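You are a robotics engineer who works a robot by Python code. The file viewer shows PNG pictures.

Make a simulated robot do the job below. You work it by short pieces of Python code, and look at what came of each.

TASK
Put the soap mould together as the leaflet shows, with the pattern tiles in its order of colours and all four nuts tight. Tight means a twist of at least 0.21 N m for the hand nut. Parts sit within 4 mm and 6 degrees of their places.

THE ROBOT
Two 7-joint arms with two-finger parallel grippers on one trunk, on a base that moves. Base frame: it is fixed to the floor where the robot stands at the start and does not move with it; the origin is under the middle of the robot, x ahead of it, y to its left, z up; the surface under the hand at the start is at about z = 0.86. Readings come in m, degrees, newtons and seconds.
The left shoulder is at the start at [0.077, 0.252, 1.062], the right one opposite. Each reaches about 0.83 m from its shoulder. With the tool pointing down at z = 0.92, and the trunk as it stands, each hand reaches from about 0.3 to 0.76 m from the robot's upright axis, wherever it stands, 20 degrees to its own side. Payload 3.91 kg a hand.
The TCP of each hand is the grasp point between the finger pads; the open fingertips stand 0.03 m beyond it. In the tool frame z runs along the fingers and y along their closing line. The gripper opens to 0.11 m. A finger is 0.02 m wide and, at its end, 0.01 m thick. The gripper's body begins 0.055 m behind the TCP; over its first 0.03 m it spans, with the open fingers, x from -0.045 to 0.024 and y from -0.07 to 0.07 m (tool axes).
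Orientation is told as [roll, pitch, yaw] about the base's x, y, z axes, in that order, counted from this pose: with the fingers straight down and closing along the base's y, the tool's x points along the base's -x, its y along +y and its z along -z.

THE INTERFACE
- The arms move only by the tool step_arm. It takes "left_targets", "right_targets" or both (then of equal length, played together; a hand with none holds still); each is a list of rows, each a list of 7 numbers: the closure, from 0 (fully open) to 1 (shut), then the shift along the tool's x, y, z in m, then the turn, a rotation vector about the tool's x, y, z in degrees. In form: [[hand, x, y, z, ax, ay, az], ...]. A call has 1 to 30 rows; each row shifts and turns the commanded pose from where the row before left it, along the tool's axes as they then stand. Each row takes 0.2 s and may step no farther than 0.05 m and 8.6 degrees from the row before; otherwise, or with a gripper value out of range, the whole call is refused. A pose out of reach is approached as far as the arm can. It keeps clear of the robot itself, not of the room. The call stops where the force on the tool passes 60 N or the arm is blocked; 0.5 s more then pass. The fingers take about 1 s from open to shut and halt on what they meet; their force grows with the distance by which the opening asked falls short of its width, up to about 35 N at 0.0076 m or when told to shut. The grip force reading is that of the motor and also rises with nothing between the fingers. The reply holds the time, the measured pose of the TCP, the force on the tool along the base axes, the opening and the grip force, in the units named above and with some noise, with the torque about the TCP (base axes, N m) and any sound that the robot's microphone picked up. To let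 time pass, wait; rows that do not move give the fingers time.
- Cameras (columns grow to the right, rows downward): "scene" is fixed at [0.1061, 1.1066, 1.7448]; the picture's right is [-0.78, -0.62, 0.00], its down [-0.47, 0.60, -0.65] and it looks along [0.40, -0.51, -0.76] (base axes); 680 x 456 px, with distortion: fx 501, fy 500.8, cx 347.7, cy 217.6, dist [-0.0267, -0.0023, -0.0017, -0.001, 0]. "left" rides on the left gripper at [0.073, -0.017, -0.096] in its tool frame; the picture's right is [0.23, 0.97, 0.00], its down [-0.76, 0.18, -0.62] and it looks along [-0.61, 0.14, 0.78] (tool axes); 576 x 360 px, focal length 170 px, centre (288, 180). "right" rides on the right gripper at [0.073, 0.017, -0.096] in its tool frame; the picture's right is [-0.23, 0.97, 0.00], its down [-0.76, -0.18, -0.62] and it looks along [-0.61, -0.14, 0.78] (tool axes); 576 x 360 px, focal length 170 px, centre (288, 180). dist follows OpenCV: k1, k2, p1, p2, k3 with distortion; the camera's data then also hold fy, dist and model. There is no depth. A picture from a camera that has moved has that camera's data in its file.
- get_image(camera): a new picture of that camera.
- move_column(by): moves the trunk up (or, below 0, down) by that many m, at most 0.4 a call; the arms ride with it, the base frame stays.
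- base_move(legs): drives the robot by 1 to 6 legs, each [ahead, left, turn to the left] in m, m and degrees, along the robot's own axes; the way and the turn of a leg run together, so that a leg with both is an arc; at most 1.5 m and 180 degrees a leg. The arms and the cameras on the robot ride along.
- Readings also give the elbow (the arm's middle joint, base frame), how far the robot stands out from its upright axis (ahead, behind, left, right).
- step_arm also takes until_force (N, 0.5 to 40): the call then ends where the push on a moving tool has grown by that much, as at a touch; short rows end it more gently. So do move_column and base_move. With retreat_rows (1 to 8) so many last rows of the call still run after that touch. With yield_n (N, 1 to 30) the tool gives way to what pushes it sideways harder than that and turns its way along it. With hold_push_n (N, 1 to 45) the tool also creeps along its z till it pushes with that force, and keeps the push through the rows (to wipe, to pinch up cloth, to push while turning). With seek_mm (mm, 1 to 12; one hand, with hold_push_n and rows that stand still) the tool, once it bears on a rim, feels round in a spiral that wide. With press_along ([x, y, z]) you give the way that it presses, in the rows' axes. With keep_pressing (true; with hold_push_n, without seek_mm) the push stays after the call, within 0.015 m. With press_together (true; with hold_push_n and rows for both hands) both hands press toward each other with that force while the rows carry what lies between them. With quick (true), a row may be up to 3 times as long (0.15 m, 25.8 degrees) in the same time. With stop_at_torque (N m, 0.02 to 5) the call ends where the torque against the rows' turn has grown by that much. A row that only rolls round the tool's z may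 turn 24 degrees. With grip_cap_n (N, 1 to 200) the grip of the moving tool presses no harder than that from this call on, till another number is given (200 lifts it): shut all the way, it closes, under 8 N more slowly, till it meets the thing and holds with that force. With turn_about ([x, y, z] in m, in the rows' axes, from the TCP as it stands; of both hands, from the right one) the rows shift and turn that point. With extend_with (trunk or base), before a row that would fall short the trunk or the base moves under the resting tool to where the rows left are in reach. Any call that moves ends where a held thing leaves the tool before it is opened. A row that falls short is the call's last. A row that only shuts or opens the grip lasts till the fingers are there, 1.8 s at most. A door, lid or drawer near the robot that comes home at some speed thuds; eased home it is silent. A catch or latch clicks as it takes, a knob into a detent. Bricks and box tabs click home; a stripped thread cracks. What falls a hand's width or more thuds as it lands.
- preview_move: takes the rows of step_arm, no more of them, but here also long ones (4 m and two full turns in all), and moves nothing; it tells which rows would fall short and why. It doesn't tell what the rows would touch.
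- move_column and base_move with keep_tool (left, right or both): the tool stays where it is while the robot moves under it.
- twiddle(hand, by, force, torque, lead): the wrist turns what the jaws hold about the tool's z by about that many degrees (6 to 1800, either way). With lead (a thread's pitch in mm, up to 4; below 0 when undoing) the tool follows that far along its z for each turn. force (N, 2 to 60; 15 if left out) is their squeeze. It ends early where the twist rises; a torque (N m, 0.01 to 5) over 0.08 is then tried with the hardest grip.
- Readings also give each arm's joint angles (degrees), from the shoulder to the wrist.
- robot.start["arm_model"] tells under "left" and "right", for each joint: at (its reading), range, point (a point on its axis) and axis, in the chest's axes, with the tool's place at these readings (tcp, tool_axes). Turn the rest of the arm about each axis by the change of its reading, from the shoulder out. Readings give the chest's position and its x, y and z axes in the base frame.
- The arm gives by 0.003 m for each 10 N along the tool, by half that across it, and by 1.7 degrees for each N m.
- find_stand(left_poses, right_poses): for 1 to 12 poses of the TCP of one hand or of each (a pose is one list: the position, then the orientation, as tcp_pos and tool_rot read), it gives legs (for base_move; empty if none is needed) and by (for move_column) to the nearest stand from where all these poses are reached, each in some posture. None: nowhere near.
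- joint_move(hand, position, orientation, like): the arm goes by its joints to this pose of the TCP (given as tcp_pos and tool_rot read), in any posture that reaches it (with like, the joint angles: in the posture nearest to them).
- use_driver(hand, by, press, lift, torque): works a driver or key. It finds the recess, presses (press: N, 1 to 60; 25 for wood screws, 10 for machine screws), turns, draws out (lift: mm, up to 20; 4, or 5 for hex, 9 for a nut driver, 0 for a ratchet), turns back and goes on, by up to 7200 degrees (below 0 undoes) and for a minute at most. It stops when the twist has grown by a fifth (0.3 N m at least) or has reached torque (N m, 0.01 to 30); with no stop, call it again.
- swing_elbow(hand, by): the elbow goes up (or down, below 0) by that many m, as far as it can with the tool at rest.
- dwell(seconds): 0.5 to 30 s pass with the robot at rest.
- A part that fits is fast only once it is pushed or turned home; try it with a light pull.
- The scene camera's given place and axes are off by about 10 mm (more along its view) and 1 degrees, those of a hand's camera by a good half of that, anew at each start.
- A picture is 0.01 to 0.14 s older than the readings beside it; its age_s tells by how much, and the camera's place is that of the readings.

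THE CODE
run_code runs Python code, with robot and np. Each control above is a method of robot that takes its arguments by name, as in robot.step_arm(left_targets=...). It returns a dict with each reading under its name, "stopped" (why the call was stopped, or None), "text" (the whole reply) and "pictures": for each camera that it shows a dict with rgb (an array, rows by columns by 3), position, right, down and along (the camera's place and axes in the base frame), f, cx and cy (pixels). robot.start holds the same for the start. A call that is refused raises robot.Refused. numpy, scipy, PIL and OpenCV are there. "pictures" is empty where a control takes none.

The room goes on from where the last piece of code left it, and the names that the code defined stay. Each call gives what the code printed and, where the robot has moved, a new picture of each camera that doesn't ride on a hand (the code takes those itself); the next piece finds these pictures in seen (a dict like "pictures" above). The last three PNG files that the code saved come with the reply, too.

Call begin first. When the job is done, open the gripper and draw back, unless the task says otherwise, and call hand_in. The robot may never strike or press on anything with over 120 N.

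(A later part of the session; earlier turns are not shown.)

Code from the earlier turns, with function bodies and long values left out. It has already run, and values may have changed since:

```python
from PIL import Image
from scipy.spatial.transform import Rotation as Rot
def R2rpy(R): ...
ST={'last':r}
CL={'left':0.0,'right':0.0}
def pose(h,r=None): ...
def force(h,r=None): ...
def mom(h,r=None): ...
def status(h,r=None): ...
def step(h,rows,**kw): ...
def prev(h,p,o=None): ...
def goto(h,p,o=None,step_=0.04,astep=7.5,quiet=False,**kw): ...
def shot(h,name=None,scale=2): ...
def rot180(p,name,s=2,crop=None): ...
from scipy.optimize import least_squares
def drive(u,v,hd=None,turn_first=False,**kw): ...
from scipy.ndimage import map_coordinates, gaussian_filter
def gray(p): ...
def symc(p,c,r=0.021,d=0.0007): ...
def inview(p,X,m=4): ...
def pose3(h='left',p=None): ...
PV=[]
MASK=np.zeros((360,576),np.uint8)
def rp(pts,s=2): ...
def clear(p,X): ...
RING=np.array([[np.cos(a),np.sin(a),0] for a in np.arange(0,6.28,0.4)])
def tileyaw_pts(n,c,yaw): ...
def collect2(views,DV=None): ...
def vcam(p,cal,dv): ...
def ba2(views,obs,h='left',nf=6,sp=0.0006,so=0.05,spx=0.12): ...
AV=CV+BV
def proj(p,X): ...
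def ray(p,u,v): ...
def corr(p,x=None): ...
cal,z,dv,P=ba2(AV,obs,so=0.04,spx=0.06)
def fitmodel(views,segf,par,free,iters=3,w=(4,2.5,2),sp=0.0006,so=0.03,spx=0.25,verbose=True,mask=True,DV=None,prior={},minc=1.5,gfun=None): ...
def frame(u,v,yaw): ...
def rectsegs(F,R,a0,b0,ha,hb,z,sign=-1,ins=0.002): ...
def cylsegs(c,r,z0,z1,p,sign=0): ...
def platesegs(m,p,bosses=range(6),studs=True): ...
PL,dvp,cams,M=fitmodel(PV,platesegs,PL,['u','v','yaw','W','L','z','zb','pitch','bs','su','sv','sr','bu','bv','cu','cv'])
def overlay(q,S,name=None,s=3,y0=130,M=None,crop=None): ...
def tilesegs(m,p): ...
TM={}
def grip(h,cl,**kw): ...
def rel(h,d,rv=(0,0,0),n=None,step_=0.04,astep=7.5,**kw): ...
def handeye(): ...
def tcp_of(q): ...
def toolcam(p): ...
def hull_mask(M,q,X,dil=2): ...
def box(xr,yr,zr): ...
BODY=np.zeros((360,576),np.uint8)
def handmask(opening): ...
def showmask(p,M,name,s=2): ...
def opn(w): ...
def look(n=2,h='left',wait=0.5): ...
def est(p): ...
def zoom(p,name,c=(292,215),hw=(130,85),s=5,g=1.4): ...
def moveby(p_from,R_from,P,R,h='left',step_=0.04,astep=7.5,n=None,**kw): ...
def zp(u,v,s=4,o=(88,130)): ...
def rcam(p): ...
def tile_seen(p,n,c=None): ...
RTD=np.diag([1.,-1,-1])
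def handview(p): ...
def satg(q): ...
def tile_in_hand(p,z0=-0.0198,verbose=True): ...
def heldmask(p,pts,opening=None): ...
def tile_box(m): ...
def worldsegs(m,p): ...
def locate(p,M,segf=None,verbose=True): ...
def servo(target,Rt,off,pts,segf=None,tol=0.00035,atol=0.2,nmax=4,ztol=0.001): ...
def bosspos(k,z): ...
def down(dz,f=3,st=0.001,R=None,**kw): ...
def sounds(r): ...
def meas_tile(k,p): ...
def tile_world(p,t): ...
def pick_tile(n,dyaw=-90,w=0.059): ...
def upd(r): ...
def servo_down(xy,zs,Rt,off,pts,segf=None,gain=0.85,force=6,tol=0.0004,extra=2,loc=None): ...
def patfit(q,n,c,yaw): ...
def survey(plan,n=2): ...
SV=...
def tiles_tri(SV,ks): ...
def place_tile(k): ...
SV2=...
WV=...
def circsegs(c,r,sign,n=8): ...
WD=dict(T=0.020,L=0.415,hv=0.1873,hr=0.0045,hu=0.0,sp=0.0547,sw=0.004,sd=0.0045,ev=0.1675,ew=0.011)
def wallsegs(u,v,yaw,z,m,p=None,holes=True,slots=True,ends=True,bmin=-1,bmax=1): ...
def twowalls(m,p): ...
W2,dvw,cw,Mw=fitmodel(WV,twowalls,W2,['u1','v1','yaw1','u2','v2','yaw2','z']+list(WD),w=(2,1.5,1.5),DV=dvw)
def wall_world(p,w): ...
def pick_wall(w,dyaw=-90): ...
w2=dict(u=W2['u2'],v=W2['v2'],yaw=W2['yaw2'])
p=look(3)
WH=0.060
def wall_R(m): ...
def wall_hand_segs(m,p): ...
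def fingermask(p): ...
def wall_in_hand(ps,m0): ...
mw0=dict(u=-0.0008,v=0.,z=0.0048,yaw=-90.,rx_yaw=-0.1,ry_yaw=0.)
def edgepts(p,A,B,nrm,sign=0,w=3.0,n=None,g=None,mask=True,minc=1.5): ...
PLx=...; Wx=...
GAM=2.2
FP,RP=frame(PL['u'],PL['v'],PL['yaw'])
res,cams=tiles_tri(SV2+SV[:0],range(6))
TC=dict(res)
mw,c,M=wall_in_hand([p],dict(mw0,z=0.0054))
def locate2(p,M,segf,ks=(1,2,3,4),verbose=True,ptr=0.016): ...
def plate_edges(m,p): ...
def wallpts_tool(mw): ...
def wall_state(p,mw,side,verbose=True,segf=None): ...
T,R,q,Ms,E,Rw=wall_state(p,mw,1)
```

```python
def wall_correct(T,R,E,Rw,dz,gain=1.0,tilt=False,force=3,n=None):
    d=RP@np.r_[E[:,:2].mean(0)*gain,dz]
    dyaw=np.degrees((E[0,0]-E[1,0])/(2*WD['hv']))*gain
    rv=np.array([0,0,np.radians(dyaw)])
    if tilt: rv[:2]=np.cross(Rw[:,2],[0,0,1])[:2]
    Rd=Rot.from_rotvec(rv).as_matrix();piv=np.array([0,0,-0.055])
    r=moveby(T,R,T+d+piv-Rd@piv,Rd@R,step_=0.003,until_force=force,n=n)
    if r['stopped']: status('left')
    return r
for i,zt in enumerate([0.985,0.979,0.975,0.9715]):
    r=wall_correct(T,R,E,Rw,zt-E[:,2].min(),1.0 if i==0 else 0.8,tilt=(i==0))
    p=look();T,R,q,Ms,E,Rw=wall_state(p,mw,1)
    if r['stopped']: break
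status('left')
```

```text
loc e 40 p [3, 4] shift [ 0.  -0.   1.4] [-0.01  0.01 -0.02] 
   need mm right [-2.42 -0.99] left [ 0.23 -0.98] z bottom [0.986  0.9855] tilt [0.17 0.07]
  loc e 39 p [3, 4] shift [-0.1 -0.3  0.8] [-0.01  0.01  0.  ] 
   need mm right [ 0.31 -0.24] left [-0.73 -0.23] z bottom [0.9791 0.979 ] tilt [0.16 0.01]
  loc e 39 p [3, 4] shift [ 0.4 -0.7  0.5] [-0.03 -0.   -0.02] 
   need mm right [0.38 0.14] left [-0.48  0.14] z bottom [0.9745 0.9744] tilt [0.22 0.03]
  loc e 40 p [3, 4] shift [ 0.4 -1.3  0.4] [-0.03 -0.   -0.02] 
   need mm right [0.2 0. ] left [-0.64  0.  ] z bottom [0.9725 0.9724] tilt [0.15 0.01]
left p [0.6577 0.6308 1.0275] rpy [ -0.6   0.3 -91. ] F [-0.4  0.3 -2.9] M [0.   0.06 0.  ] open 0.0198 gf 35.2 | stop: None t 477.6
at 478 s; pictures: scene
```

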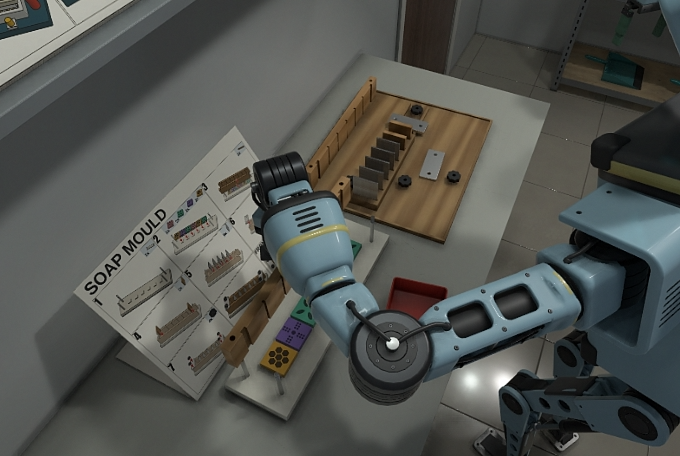

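```python
def fm(s=0.8):
    r=upd(robot.dwell(seconds=s));return force('left'),mom('left')
F0,M0=fm(2);print(F0,M0)
def creep(n,dz=0.0015,fl=2.0,ml=0.15,d=(0,0)):
    for i in range(n):
        r=rel('left',[d[0],d[1],-dz],n=1)
        F,Mm=fm();print('z %.4f'%pose('left')[0][2],'dF',np.round(F-F0,1),'dM',np.round(Mm-M0,2),np.round(R2rpy(pose('left')[1]),1))
        if (F-F0)[2]>fl or abs((Mm-M0)[0])>ml: return False
    return True
ok=creep(8)
p=look();T,R,q,Ms,E,Rw=wall_state(p,mw,1)
S1=shot('scene');Image.fromarray(S1['rgb']).crop((190,150,410,430)).resize((880,1120),Image.BICUBIC).save('a.png')
```

```text
[ 0.6622 -0.248  -3.8   ] [-0.0064 -0.0293  0.05  ]
z 1.0254 dF [-0.6 -0.4  0.2] dM [ 0.03  0.03 -0.05] [ -0.6   0.2 -91. ]
z 1.0245 dF [-1.3 -0.4  0.3] dM [-0.2  -0.01 -0.05] [ -0.7  -0.1 -91. ]
  loc e 40 p [3] shift [ 0.3 -0.3  0.3] [-0.   -0.    0.02] 
   need mm right [ 1.46 -0.21] left [ 0.01 -0.21] z bottom [0.9701 0.9688] tilt [-0.13  0.2 ]
at 483 s; pictures: scene, a.png
```

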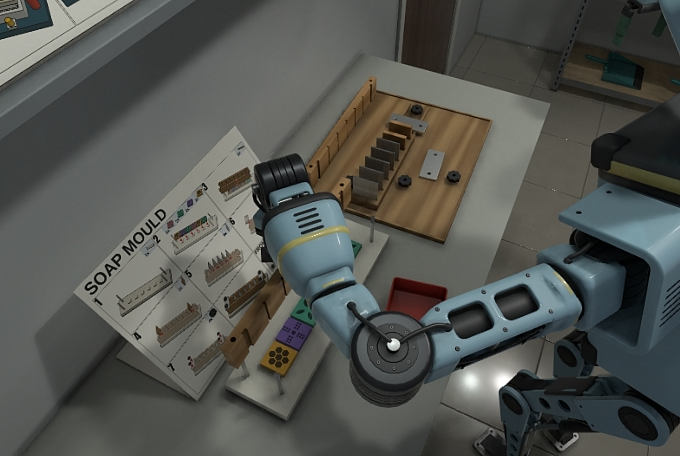

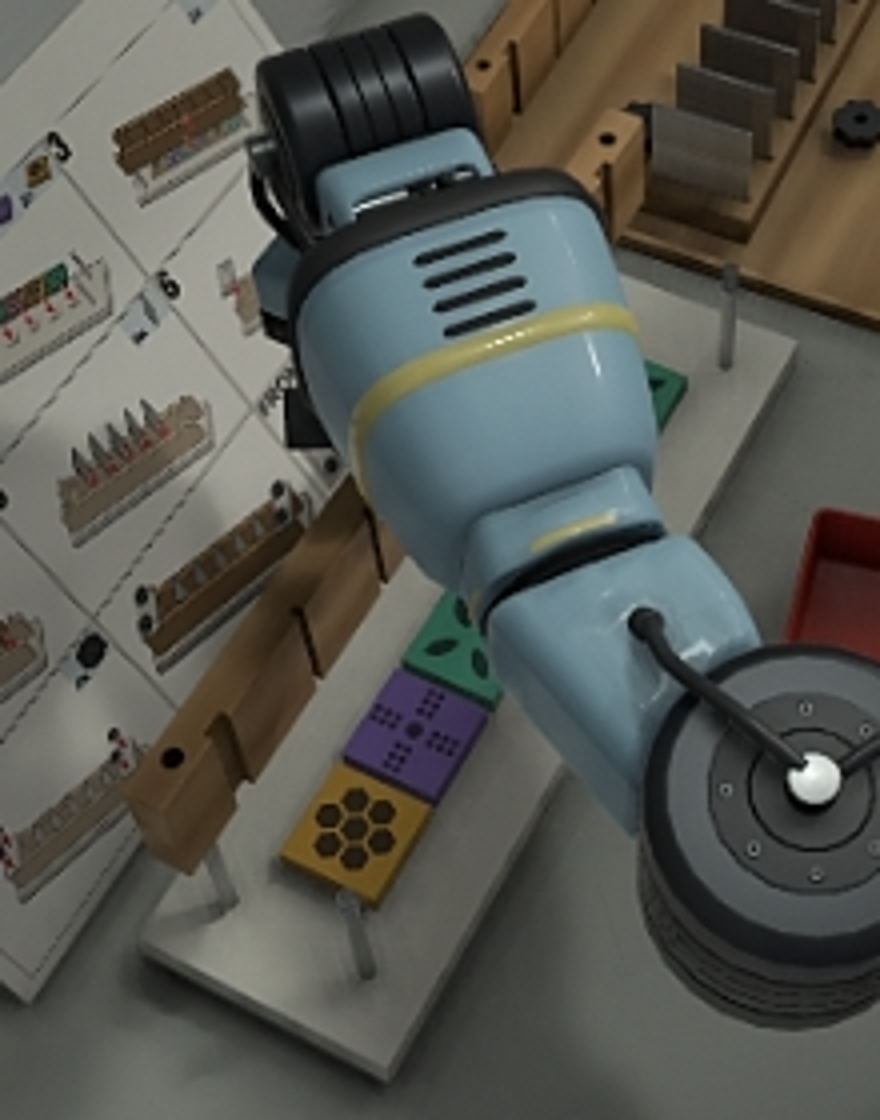

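```python
r=wall_correct(T,R,E,Rw,0.0,0.9,n=2)
F,Mm=fm();print('dF',np.round(F-F0,1),'dM',np.round(Mm-M0,2))
p=look();T,R,q,Ms,E,Rw=wall_state(p,mw,1)
ok=creep(4,0.001,ml=0.3)
p=look();T,R,q,Ms,E,Rw=wall_state(p,mw,1)
```

```text
dF [-0.4  1.5  3.2] dM [-0.32 -0.03 -0.22]
  loc e 40 p [3] shift [ 0.9  0.2 -0.1] [ 0.   -0.02 -0.01] 
   need mm right [0.48 0.02] left [0.48 0.03] z bottom [0.9702 0.9679] tilt [0.09 0.37]
z 1.0228 dF [-0.8  0.2  0.1] dM [-0.   -0.02 -0.17] [ -0.7   0.4 -90.8]
z 1.0228 dF [-0.4  0.3  0.4] dM [ 0.01  0.04 -0.08] [ -0.5   0.5 -90.6]
z 1.0207 dF [0.  0.1 0.9] dM [ 0.03  0.03 -0.16] [ -0.6   0.6 -90.8]
z 1.0196 dF [-0.8  0.6 -0.1] dM [ 0.02 -0.01 -0.14] [ -0.7   0.5 -90.7]
  loc e 39 p [3] shift [ 0.  -0.1  0.2] [0.   0.   0.01] 
   need mm right [-0.84  0.17] left [0.31 0.17] z bottom [0.9637 0.9653] tilt [ 0.22 -0.24]
at 491 s; pictures: scene
```

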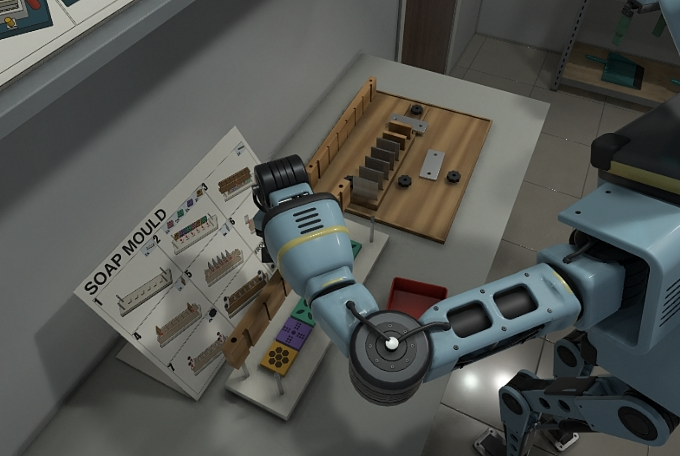

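```python
rel('left',[0,0,-0.002],rv=(0,0,-0.15),n=1)
ok=creep(4,0.003,fl=3,ml=0.4)
if ok:
    for i in range(5):
        z=pose('left')[0][2];dz=min(0.01,z-0.958)
        if dz<0.001: break
        r=down(dz,4,0.0025);F,Mm=fm();print('z %.4f'%pose('left')[0][2],'dF',np.round(F-F0,1),'dM',np.round(Mm-M0,2),np.round(R2rpy(pose('left')[1]),1),r['stopped'])
        if r['stopped']: break
p=look();T,R,q,Ms,E,Rw=wall_state(p,mw,1);rot180(p,'b.png',2)
```

```text
z 1.0159 dF [1.  1.2 1.2] dM [ 0.02  0.03 -0.14] [ -0.6   0.4 -90.8]
z 1.0130 dF [-0.3  0.5  0.9] dM [ 0.01 -0.   -0.16] [ -0.6   0.5 -90.7]
z 1.0107 dF [-0.8  0.5 -0.2] dM [ 0.01 -0.02 -0.09] [ -0.6   0.5 -90.6]
z 1.0078 dF [0.4 1.  1.5] dM [ 0.24 -0.03 -0.15] [ -0.6   0.8 -90.7]
z 1.0017 dF [ 0.7 -2.7  0.7] dM [-0.02  0.   -0.08] [ -0.7   0.3 -90.7] stopped in row 5 (left hand): the force on the tool changed by as much as was asked; the commanded pose now lies on the row's line, as far along as the tool got
  loc e 40 p [3] shift [-0.1 -0.8  0.2] [-0.04  0.01 -0.04] 
   need mm right [-0.37  0.66] left [0.07 0.66] z bottom [0.9466 0.9465] tilt [0.16 0.01]
at 499 s; pictures: scene, b.png
```

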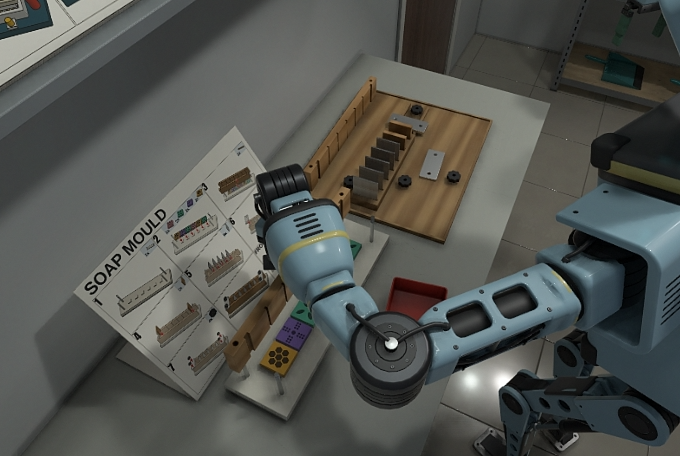

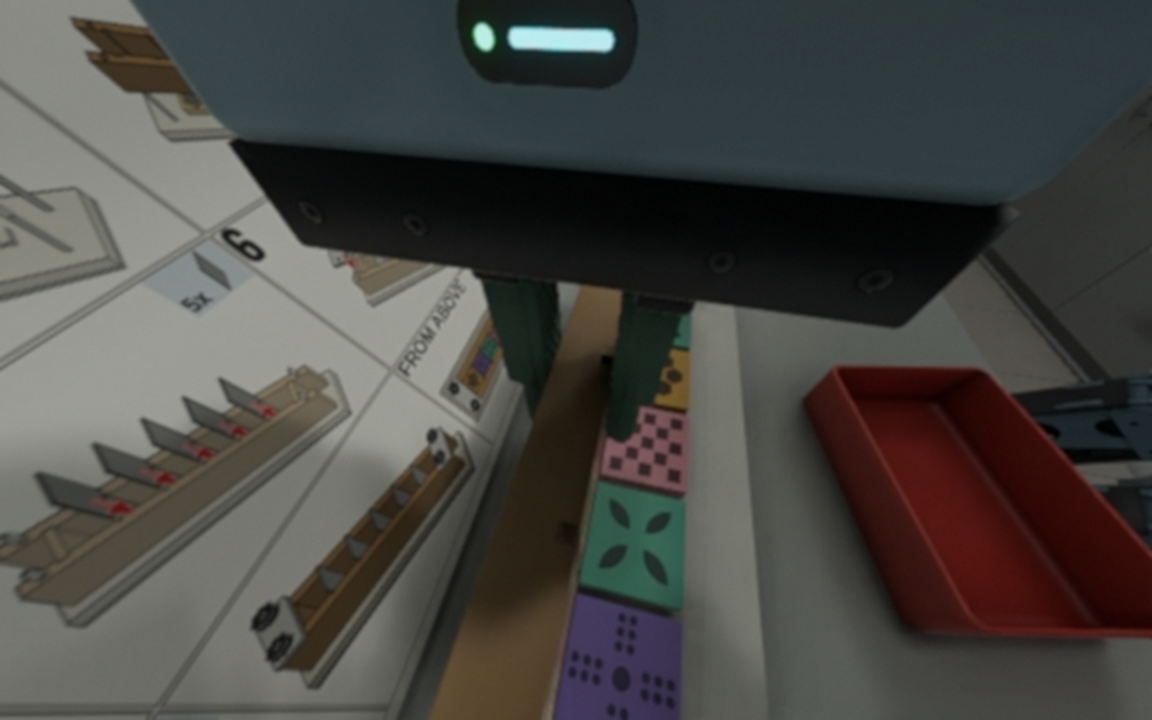

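```python
def slide_down(zend,stepz=0.006,f=8,maxstop=2,kf=0.00015,km=1.2,log=True,fz=None):
    stops=0
    for i in range(40):
        F,Mm=fm(0.6);dF=F-F0;dM=Mm-M0;z=pose('left')[0][2]
        if log: print('z %.4f'%z,'dF',np.round(dF,1),'dM',np.round(dM,2),np.round(R2rpy(pose('left')[1]),1),'STOP' if stops else '')
        if z<zend+0.0007 or stops>=maxstop or (fz and dF[2]>fz): break
        lat=np.clip(np.where(np.abs(dF[:2])>1,dF[:2],0)*kf,-0.0006,0.0006);rv=np.clip(np.where(np.abs(dM)>0.12,dM,0)*km,-0.3,0.3)
        r=rel('left',[lat[0],lat[1],-min(stepz,z-zend)],rv=rv,step_=0.002,until_force=f)
        stops=stops+1 if (r['stopped'] and z-pose('left')[0][2]<0.0015) else 0
    return z
slide_down(0.958)
p=look();T,R,q,Ms,E,Rw=wall_state(p,mw,1)
```

```text
z 1.0016 dF [ 0.1 -1.9 -0.6] dM [-0.05  0.01 -0.07] [ -0.7   0.3 -90.7] 
z 0.9965 dF [2.  0.5 0.7] dM [ 0.05 -0.1  -0.05] [ -0.5   0.3 -90.8] 
z 0.9907 dF [-0.4  0.9  0.8] dM [ 0.04  0.03 -0.04] [ -0.7   0.3 -90.7] 
z 0.9846 dF [0.  0.5 0.2] dM [ 0.01  0.04 -0.06] [ -0.7   0.3 -90.7] 
z 0.9780 dF [ 0.1 -0.2  0.5] dM [-0.02  0.05 -0.07] [ -0.7   0.2 -90.7] 
z 0.9724 dF [-0.1  0.6  0.5] dM [-0.08  0.05 -0.05] [ -0.7   0.1 -90.8] 
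z 0.9665 dF [1.  2.3 1.4] dM [-0.12 -0.1  -0.09] [ -0.5   0.1 -90.8] 
z 0.9614 dF [0.3 3.4 4.2] dM [-0.07 -0.05 -0.09] [ -0.6   0.2 -90.8] 
z 0.9582 dF [0.4 1.2 2.3] dM [-0.36  0.02 -0.09] [ -0.7  -0.5 -90.8] 
  loc e 40 p [3] shift [-0.2 -1.1  0.2] [-0.01  0.    0.  ] 
   need mm right [-0.11  1.13] left [0.2  1.15] z bottom [0.9046 0.9003] tilt [0.25 0.66]
at 514 s; pictures: scene
```

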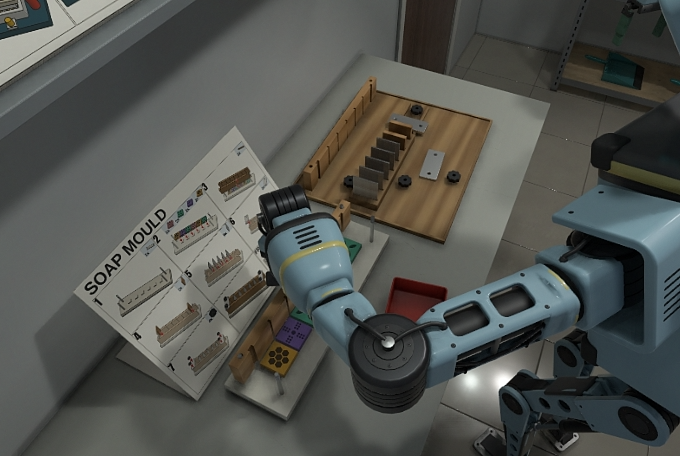

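```python
mw['rx_yaw']=-0.42;mw['ry_yaw']=-0.1
T,R,q,Ms,E,Rw=wall_state(p,mw,1)
r=wall_correct(T,R,E,Rw,0.0,0.5,tilt=True,force=8,n=3)
F,Mm=fm();print('dF',np.round(F-F0,1),'dM',np.round(Mm-M0,2))
p=look();T,R,q,Ms,E,Rw=wall_state(p,mw,1)
slide_down(0.938,0.004,km=0.0,fz=7)
p=look();T,R,q,Ms,E,Rw=wall_state(p,mw,1)
```

```text
loc e 40 p [3] shift [-0.2 -1.1  0.2] [-0.01  0.    0.  ] 
   need mm right [0.25 1.31] left [0.57 1.35] z bottom [0.9052 0.8997] tilt [0.6  0.84]
dF [-1.9  0.   2.8] dM [-0.28  0.06 -0.06]
  loc e 40 p [3] shift [-0.  -1.   1.1] [-0.    0.01  0.03] 
   need mm right [0.53 0.69] left [0.37 0.69] z bottom [0.9026 0.9026] tilt [-0.1 -0. ]
z 0.9580 dF [-0.4  0.5  2.3] dM [-0.32  0.05 -0.08] [  0.    0.4 -90.9] 
z 0.9530 dF [-0.7 -0.9  0. ] dM [-0.02  0.01 -0.1 ] [  0.    0.9 -90.9] 
z 0.9500 dF [-0.1 -2.   1. ] dM [-0.18 -0.   -0.06] [ -0.1   0.6 -90.8] 
z 0.9449 dF [-0.3 -1.1  1.4] dM [-0.06  0.06 -0.08] [  0.    0.9 -90.8] 
z 0.9431 dF [ 0.8 -2.   4.8] dM [-0.33  0.04 -0.05] [  0.1   0.4 -90.7] 
z 0.9433 dF [-1.5  0.1  2.1] dM [-0.25  0.03 -0.09] [  0.    0.6 -90.8] STOP
z 0.9432 dF [-0.2 -0.3  1.5] dM [-0.17  0.05 -0.08] [  0.    0.6 -90.9] STOP
  loc e 40 p [3] shift [-0.2 -0.4  0.4] [-0.01  0.01 -0.01] 
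   need mm right [-0.74  0.13] left [-0.79  0.13] z bottom [0.8878 0.8888] tilt [-0.31 -0.16]
at 528 s; pictures: scene
```

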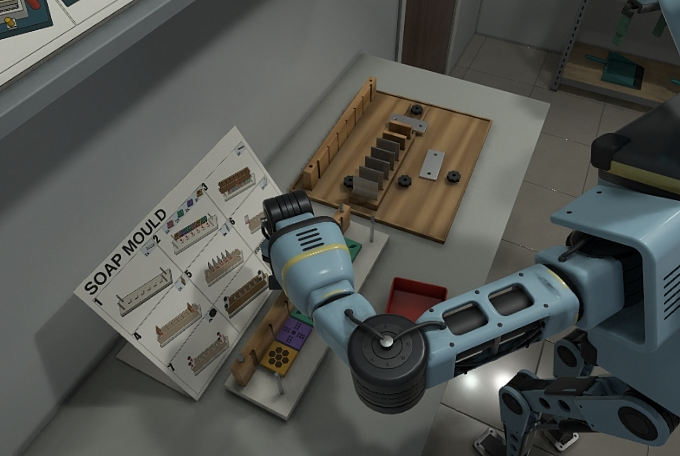

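```python
r=down(0.006,14,0.001);status('left')
grip('left',opn(0.030));status('left')
rel('left',[0,0,0.045],step_=0.01);rel('left',[-0.03,0,0.04]);CL['left']=0
SV3=survey([([0.63,0.63,1.04],[0,0,-90]),([0.61,0.72,1.04],[0,0,0]),([0.61,0.54,1.04],[0,0,0])],3)
def onewall(m,p): return wallsegs(m['u'],m['v'],m['yaw'],m['z'],WD,holes=False)
c0=FP(PL['su'],0,0)
def tilept_segs(m,p): return onewall(m,p)+plate_edges(PL,p)[:1]
wf,_,cs,Ms=fitmodel(SV3,tilept_segs,dict(u=c0[0],v=c0[1],yaw=PL['yaw'],z=0.9475),['u','v','yaw','z'])
print(RP.T@(np.array([wf['u'],wf['v'],0])-c0)*1e3)
Image.fromarray(np.vstack([overlay(cs[i],tilept_segs(wf,cs[i]),M=Ms[i]) for i in(1,2)])).save('a.png')
```

```text
left p [0.6578 0.6307 0.9435] rpy [  0.2   0.6 -90.8] F [-0.1  1.1 10.2] M [-0.34  0.14  0.01] open 0.0198 gf 35.2 | stop: None t 529.2
left p [0.6593 0.6297 0.9423] rpy [  0.2   0.7 -90.8] F [ 0.2 -0.5  0.4] M [ 0.01 -0.04  0.02] open 0.0296 gf 0.1 | stop: None t 530.7
n 430 mad px 0.11 u=0.6578(0.1) v=0.6298(0.4) yaw=-0.95(0.02) z=0.9482(0.3) | dv rms [0.75 0.46 0.19]
[0.7026 0.4345 0.    ]
at 539 s; pictures: scene, a.png
```

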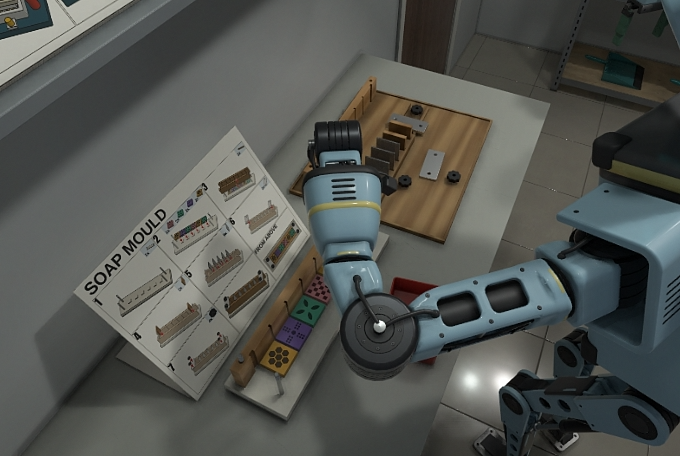

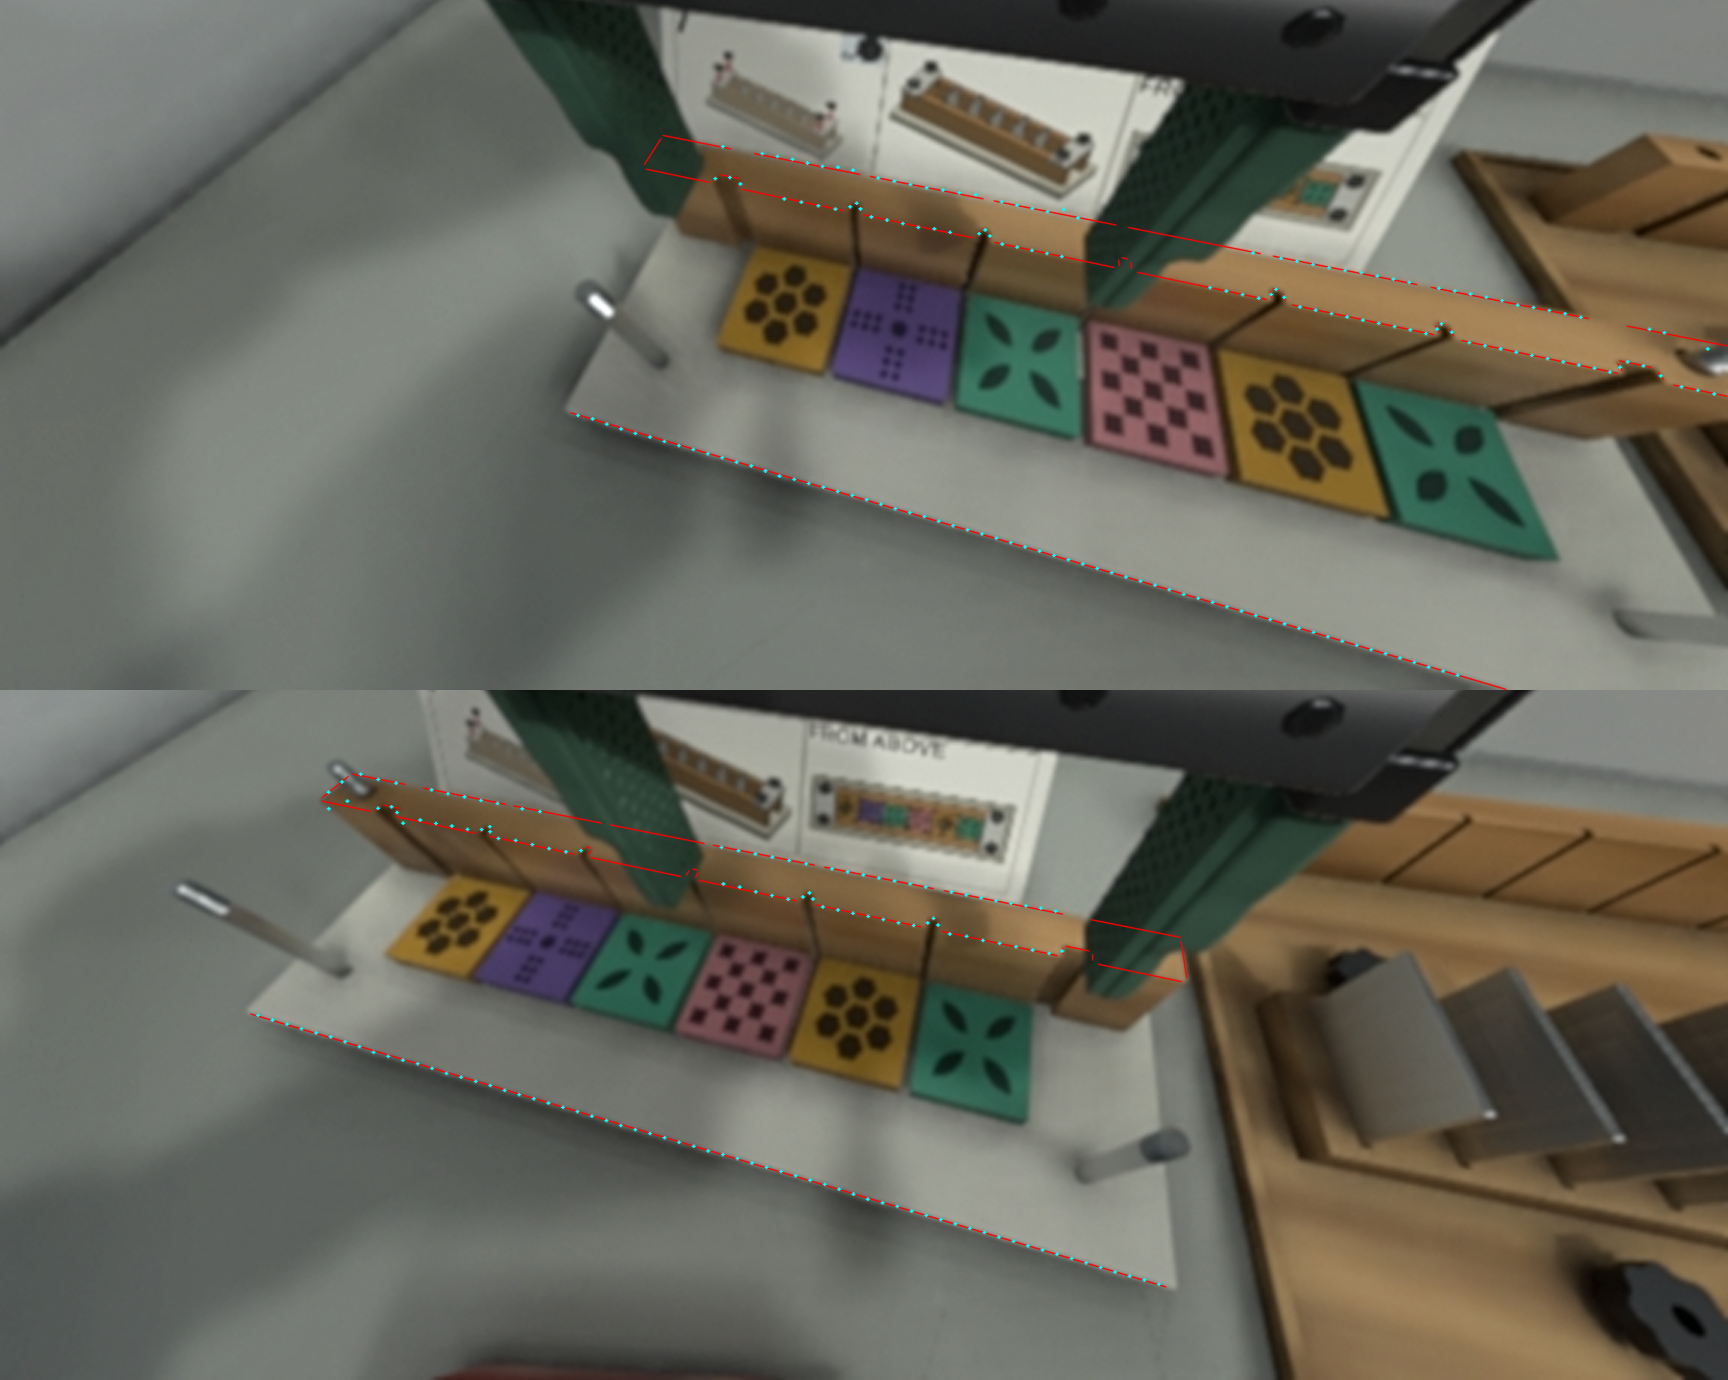

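```python
WF=dict(wf)
goto('left',[0.62,0.52,1.05],[0,0,-60],quiet=True)
drive(0.023,0.0,None);status('left')
print(prev('left',[w2['u'],w2['v'],1.03],[0,0,-88])['text'])
Tg,Rg=pick_wall(w2)
rel('left',[0,0,0.015],step_=0.004);r=upd(robot.dwell(seconds=1));status('left')
rel('left',[0,0,0.125],step_=0.02);status('left')
```

```text
base [  0.014   0.001 -30.   ] None dt 3.7 [0.493, 0.28, 0.634, 0.624]
left p [0.6204 0.1577 1.0489] rpy [  0.1   0.  -60.4] F [0.4 0.  0.5] M [-0.03  0.02 -0.04] open 0.11 gf 0.1 | stop: None t 545.4
every row is in reach
seen off [-0.57 -0.76  0.02] 69 [0.7955 0.1457 0.974 ] [ -0.0256  -0.2775 -88.3088]
T-wall [  0.5  -0.4 946.3] [  0.4648  -0.1025 -88.3834] 1.8524181028313274
T-wall [ -0.3  -0.5 923.3] [  0.4542  -0.07   -88.3463] 1.9167726181239475
left p [0.796  0.1449 0.9232] rpy [  0.5  -0.1 -88.4] F [-0.2  0.1  0.1] M [ 0.01 -0.01  0.  ] open 0.0196 gf 35.3 | stop: None t 552.9
left p [0.795  0.1464 0.9386] rpy [  0.5  -0.1 -88.4] F [ 0.3  0.9 -3.3] M [0.02 0.01 0.03] open 0.0196 gf 35.1 | stop: None t 555.1
left p [0.7944 0.1448 1.065 ] rpy [  0.5   0.  -88.4] F [ 0.5 -0.1 -4.1] M [ 0.   -0.03 -0.03] open 0.0196 gf 34.3 | stop: None t 556.9
at 557 s; pictures: scene, a.png
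```

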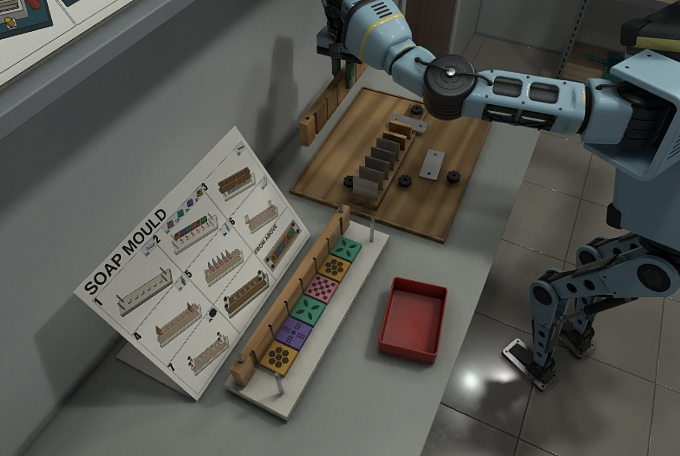

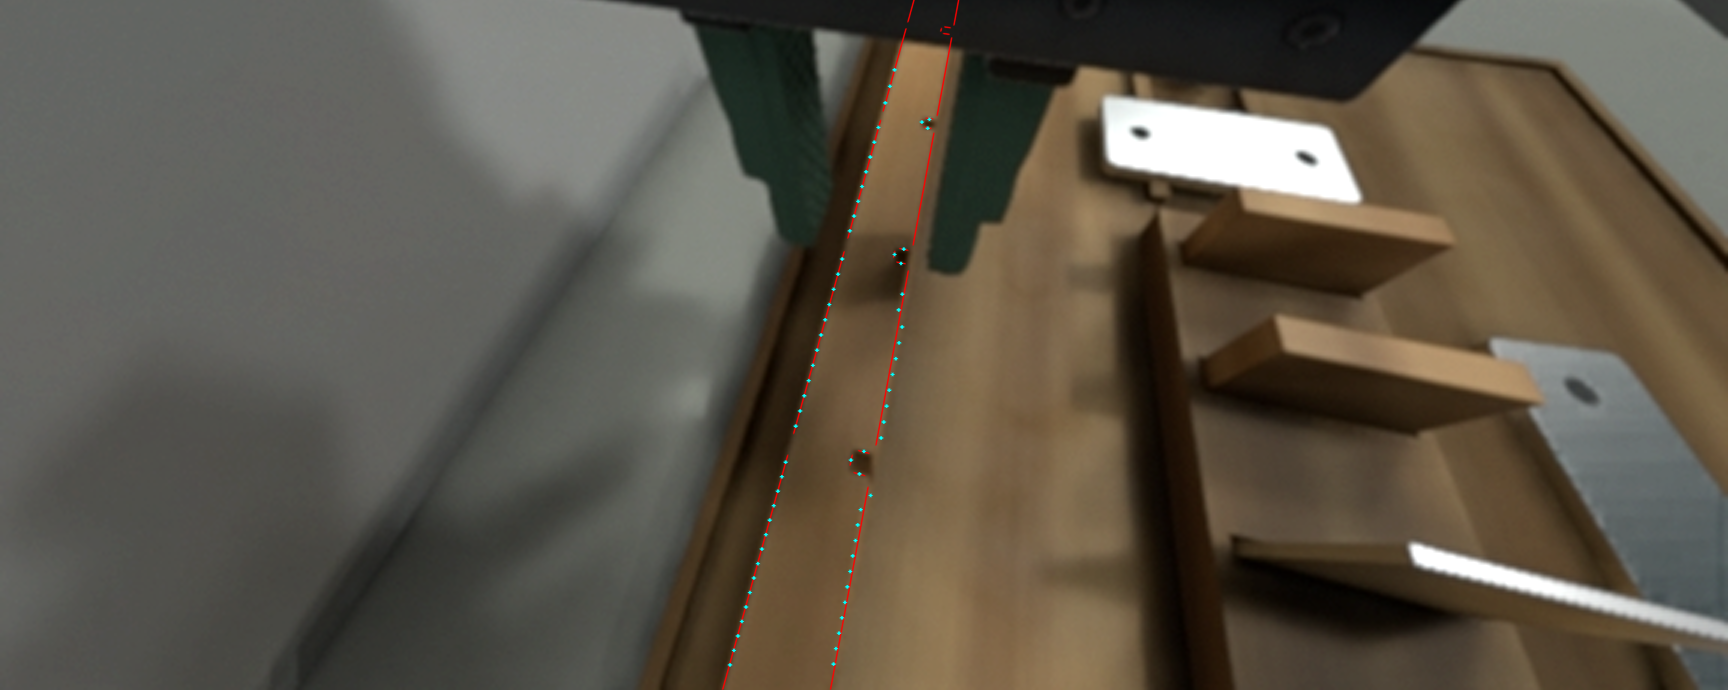

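```python
goto('left',[0.59,0.24,1.065],[0,0,-88],step_=0.02)
oQ=[0,0,90+PL['yaw']]
print(prev('left',[0.59,0.24,1.065],[0,0,85])['text'])
goto('left',[0.59,0.24,1.065],[0,0,0],astep=5);goto('left',[0.59,0.24,1.065],oQ,astep=5);print(ST['last']['left_joint angles'])
drive(0.02,0.35,None)
goto('left',FP(-PL['su'],0,1.05),oQ,step_=0.02);print(ST['last']['left_joint angles'])
p=look(3)
mw0=dict(u=0.0005,v=0.,z=0.0057,yaw=-90.,rx_yaw=0.07,ry_yaw=0.)
mw,c,M=wall_in_hand([p],mw0)
overlay(c[0],wall_hand_segs(mw,c[0]),'a.png',s=6,M=M[0],crop=(190,135,420,360))
```

```text
left p [0.5907 0.24   1.0637] rpy [ -0.3   0.  -87.9] F [ 0.1 -0.  -3. ] M [ 0.03 -0.03 -0.04] open 0.0196 gf 34.7 | stop: None t 559.8
every row is in reach
left p [0.5913 0.2391 1.0664] rpy [ 0.   0.  -0.1] F [ 0.4  0.4 -4.3] M [ 0.04 -0.02  0.  ] open 0.0196 gf 34.8 | stop: None t 563.7
left p [0.5916 0.2429 1.0643] rpy [-0.  -0.3 89.2] F [-0.4  0.5 -3.4] M [0.   0.01 0.02] open 0.0196 gf 34.5 | stop: None t 567.7
[83.4, 88.4, -49.7, 111.5, 93.8, -102.1, 142.2]
base [  0.025   0.343 -30.3  ] None dt 3.3 [0.485, 0.28, 0.648, 0.624]
left p [0.5849 0.6315 1.0504] rpy [ 0.  -0.3 89. ] F [-0.2  0.4 -3.6] M [-0.02  0.02  0.  ] open 0.0196 gf 35.5 | stop: None t 572.2
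[80.3, 97.8, -52.9, 112.8, 96.0, -94.5, 135.4]
n 83 mad px 0.09 u=0.0004(0.1) v=-0.0003(0.1) z=0.0040(0.2) yaw=-89.96(0.04) rx_yaw=-0.25(0.13) ry_yaw=0.21(0.05) | dv rms [0. 0. 0.]
at 573 s; pictures: scene, a.png
```

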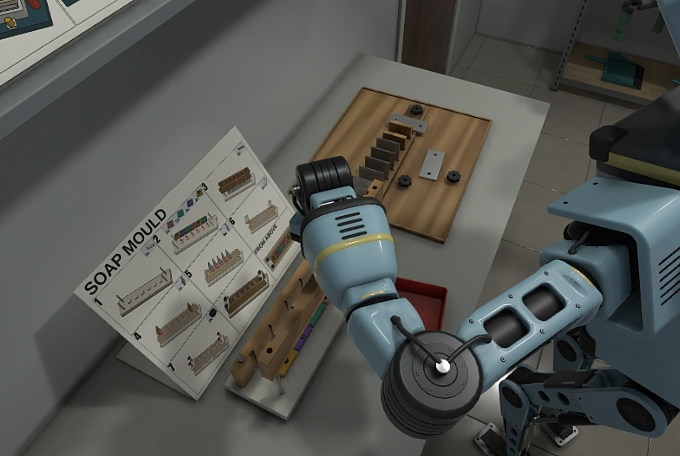

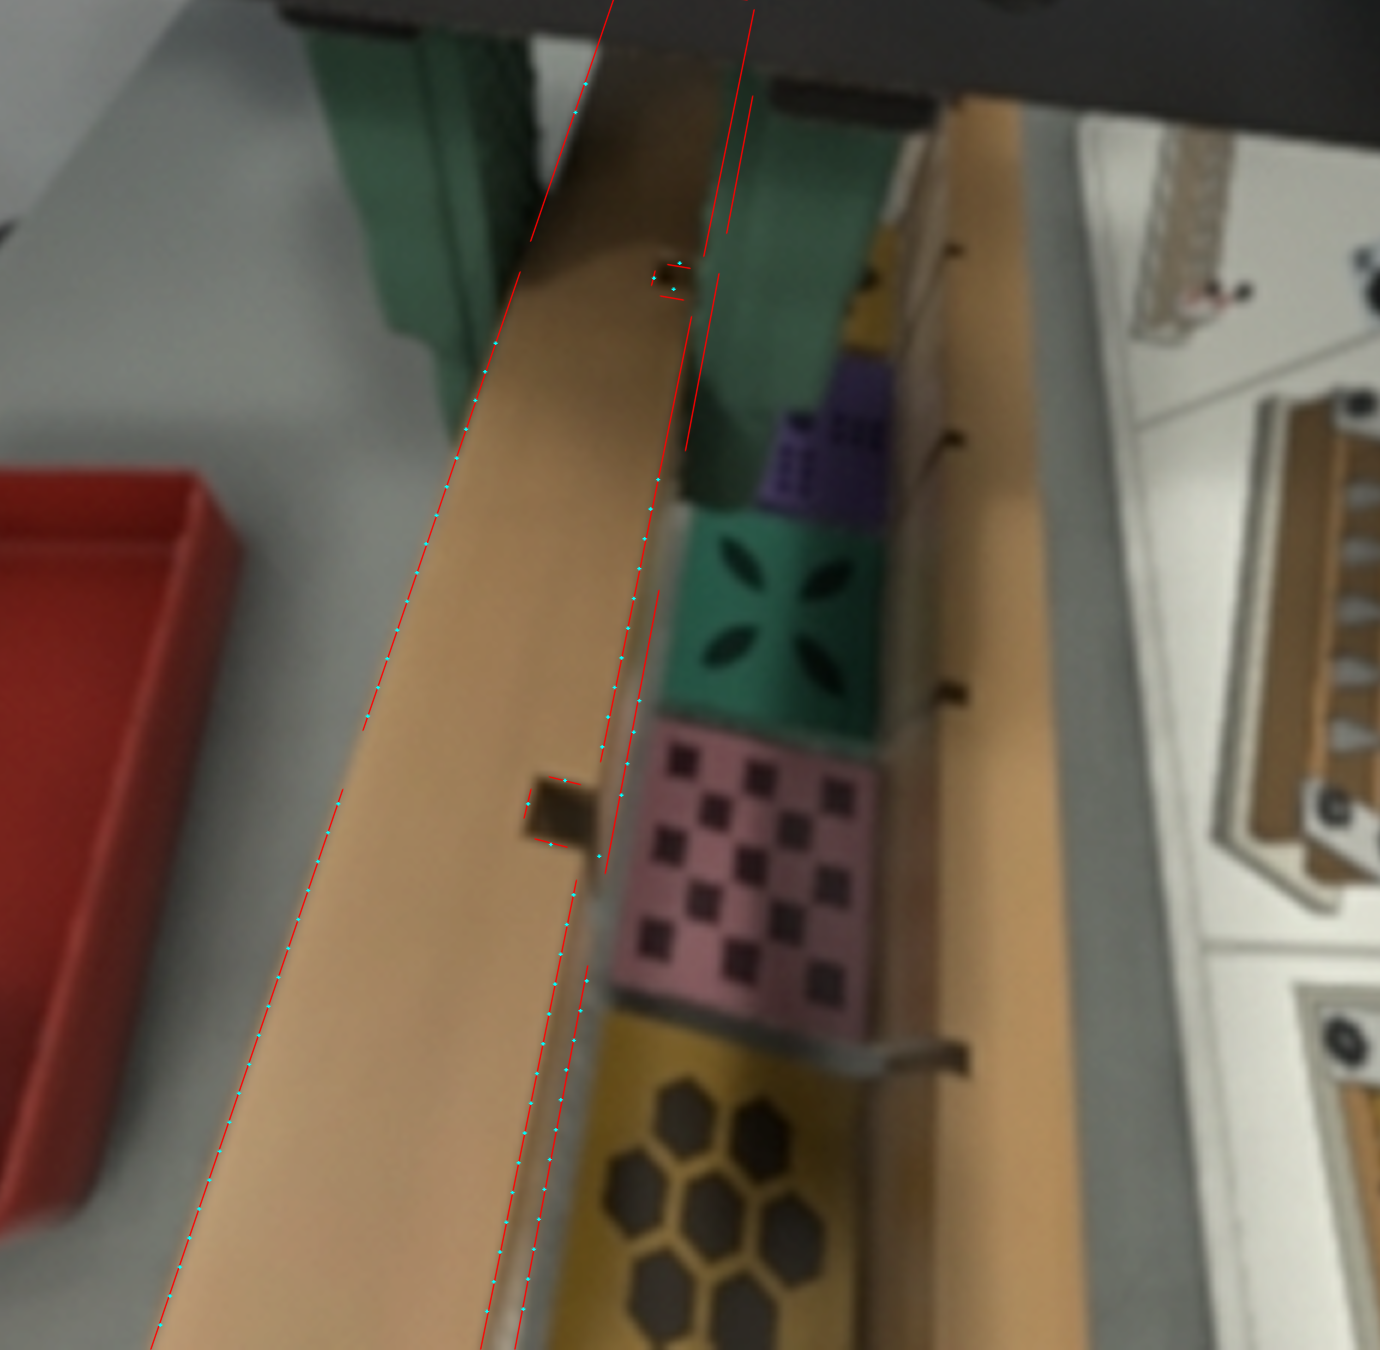

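```python
mw.update(rx_yaw=-0.05,ry_yaw=0.15)
def farwall_segs(m,p): return wallsegs(WF['u'],WF['v'],WF['yaw'],WF['z'],WD,holes=False,ends=False)
T,R,q,Ms,E,Rw=wall_state(p,mw,-1,segf=farwall_segs)
for i,zt in enumerate([0.987,0.981,0.977,0.9735]):
    r=wall_correct(T,R,E,Rw,zt-E[:,2].min(),0.9 if i==0 else 0.7,tilt=(i==0))
    p=look();T,R,q,Ms,E,Rw=wall_state(p,mw,-1,segf=farwall_segs)
    if r['stopped']: break
status('left')
overlay(q,farwall_segs(PL,q),'a.png',s=3,M=Ms)
```

```text
loc e 74 p [2, 3] shift [-0.7  0.1  0.5] [-0.   -0.02  0.02] 
   need mm right [ 1.61 -1.27] left [ 0.15 -1.26] z bottom [0.9942 0.9964] tilt [-0.21 -0.34]
  loc e 73 p [1, 2] shift [-1.3  0.2  0.1] [ 0.01 -0.01  0.01] 
   need mm right [-0.28  0.62] left [1.34 0.63] z bottom [0.9897 0.9868] tilt [-0.01  0.45]
  loc e 70 p [1, 2] shift [-1.2 -0.5  0.8] [-0.01 -0.02 -0.  ] 
   need mm right [-1.38 -0.03] left [ 0.28 -0.02] z bottom [0.9834 0.9809] tilt [0.03 0.38]
  loc e 72 p [1, 2] shift [-0.5  0.1  1. ] [ 0.02 -0.03 -0.04] 
   need mm right [1.63 0.78] left [0.07 0.79] z bottom [0.9797 0.9769] tilt [0.03 0.42]
  loc e 70 p [2] shift [-0.7 -0.   1.1] [ 0.01 -0.01 -0.03] 
   need mm right [0.69 0.28] left [-0.9   0.29] z bottom [0.976  0.9733] tilt [0.05 0.4 ]
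left p [0.5872 0.6301 1.0292] rpy [ 0.2  0.5 88.9] F [ 0.2  0.4 -3.2] M [-0.01  0.02  0.  ] open 0.0196 gf 35.2 | stop: None t 578.4
at 578 s; pictures: scene, a.png
```

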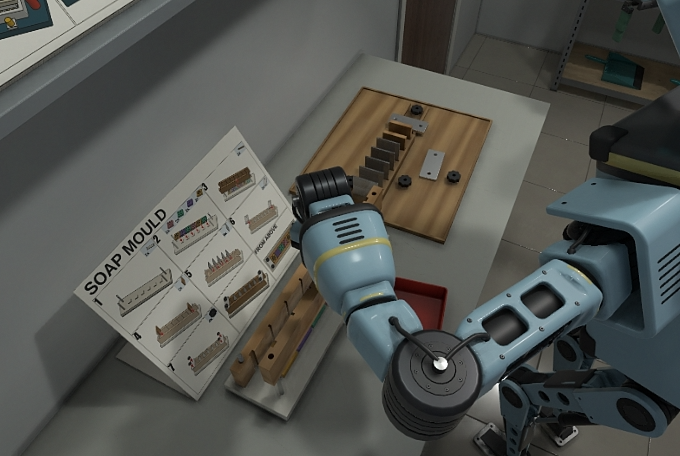

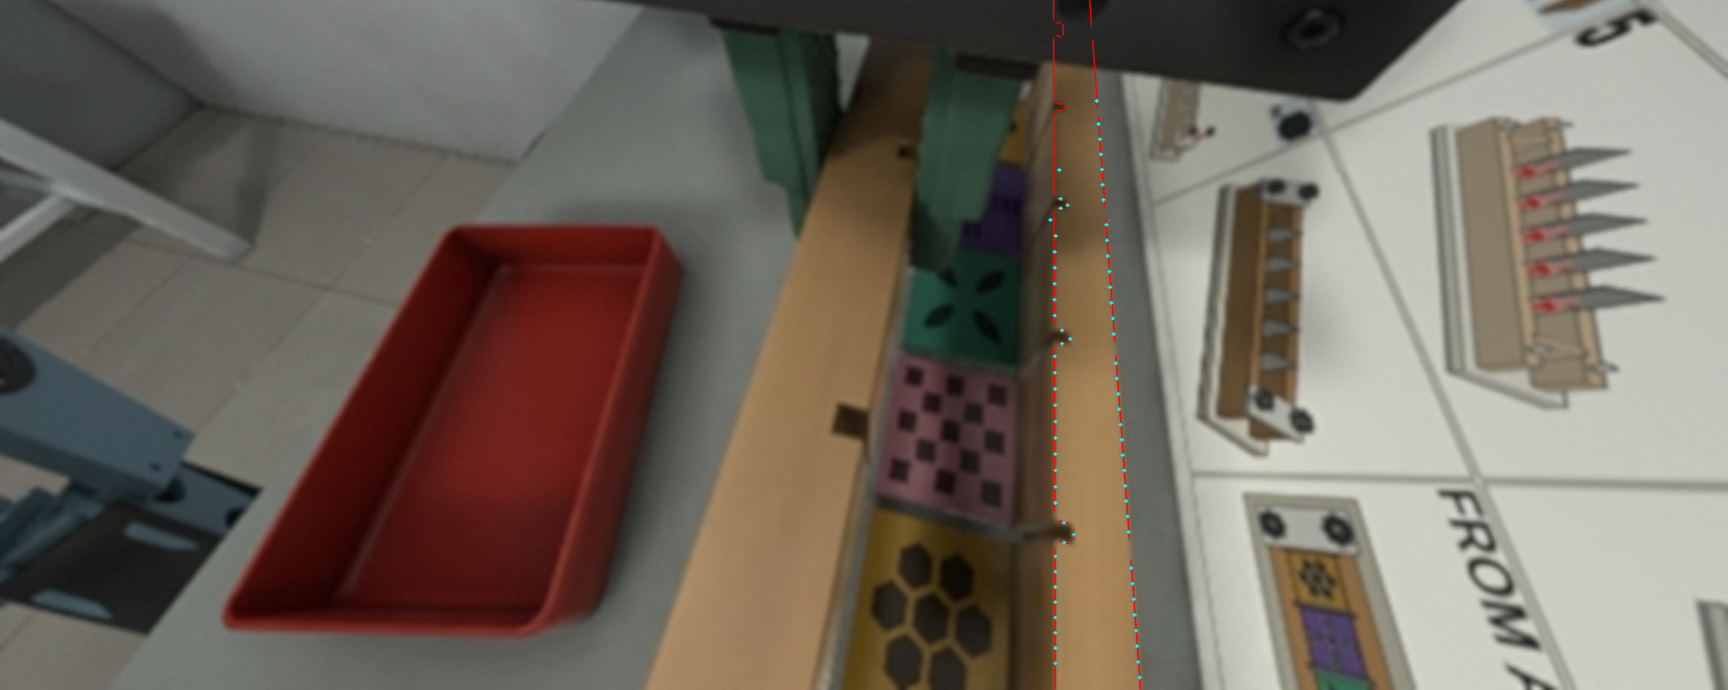

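```python
def yaw_wiggle(delta,d=(0,0,0),amp=1.5):
    p0,Ra=pose('left');dl=Ra.T@np.array(d)
    return step('left',[[CL['left'],0,0,0,0,0,amp],[CL['left'],0,0,0,0,0,0],[CL['left'],*[float(x) for x in dl],0,0,float(-amp-delta)],[CL['left'],0,0,0,0,0,0]])
def needyaw(E): return np.degrees((E[0,0]-E[1,0])/(2*WD['hv']))
yaw_wiggle(0.0)
p=look();T,R,q,Ms,E,Rw=wall_state(p,mw,-1,segf=farwall_segs);print(needyaw(E))
for i in range(3):
    if abs(needyaw(E))<0.07: break
    yaw_wiggle(needyaw(E))
    p=look();T,R,q,Ms,E,Rw=wall_state(p,mw,-1,segf=farwall_segs);print(needyaw(E))
```

```text
loc e 69 p [2] shift [-0.3 -0.1  0.3] [-0.   -0.02 -0.02] 
   need mm right [ 0.74 -0.62] left [-1.33 -0.6 ] z bottom [0.9764 0.9736] tilt [0.09 0.42]
0.3181229619264835
  loc e 70 p [2] shift [-0.8 -0.2  0.8] [-0.   -0.01 -0.02] 
   need mm right [-1.37 -0.8 ] left [-0.27 -0.79] z bottom [0.9769 0.9745] tilt [0.14 0.36]
-0.16824175187208196
  loc e 69 p [2] shift [-0.8 -0.2  0.8] [ 0.01 -0.01 -0.06] 
   need mm right [-1.59 -0.77] left [-0.36 -0.76] z bottom [0.9765 0.9739] tilt [0.17 0.41]
-0.18977685581047352
  loc e 68 p [2] shift [-0.7  0.7  1.6] [ 0.04 -0.01 -0.08] 
   need mm right [ 0.85 -0.41] left [-1.72 -0.39] z bottom [0.9762 0.9734] tilt [0.21 0.43]
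0.393792030731948
at 584 s; pictures: scene
```

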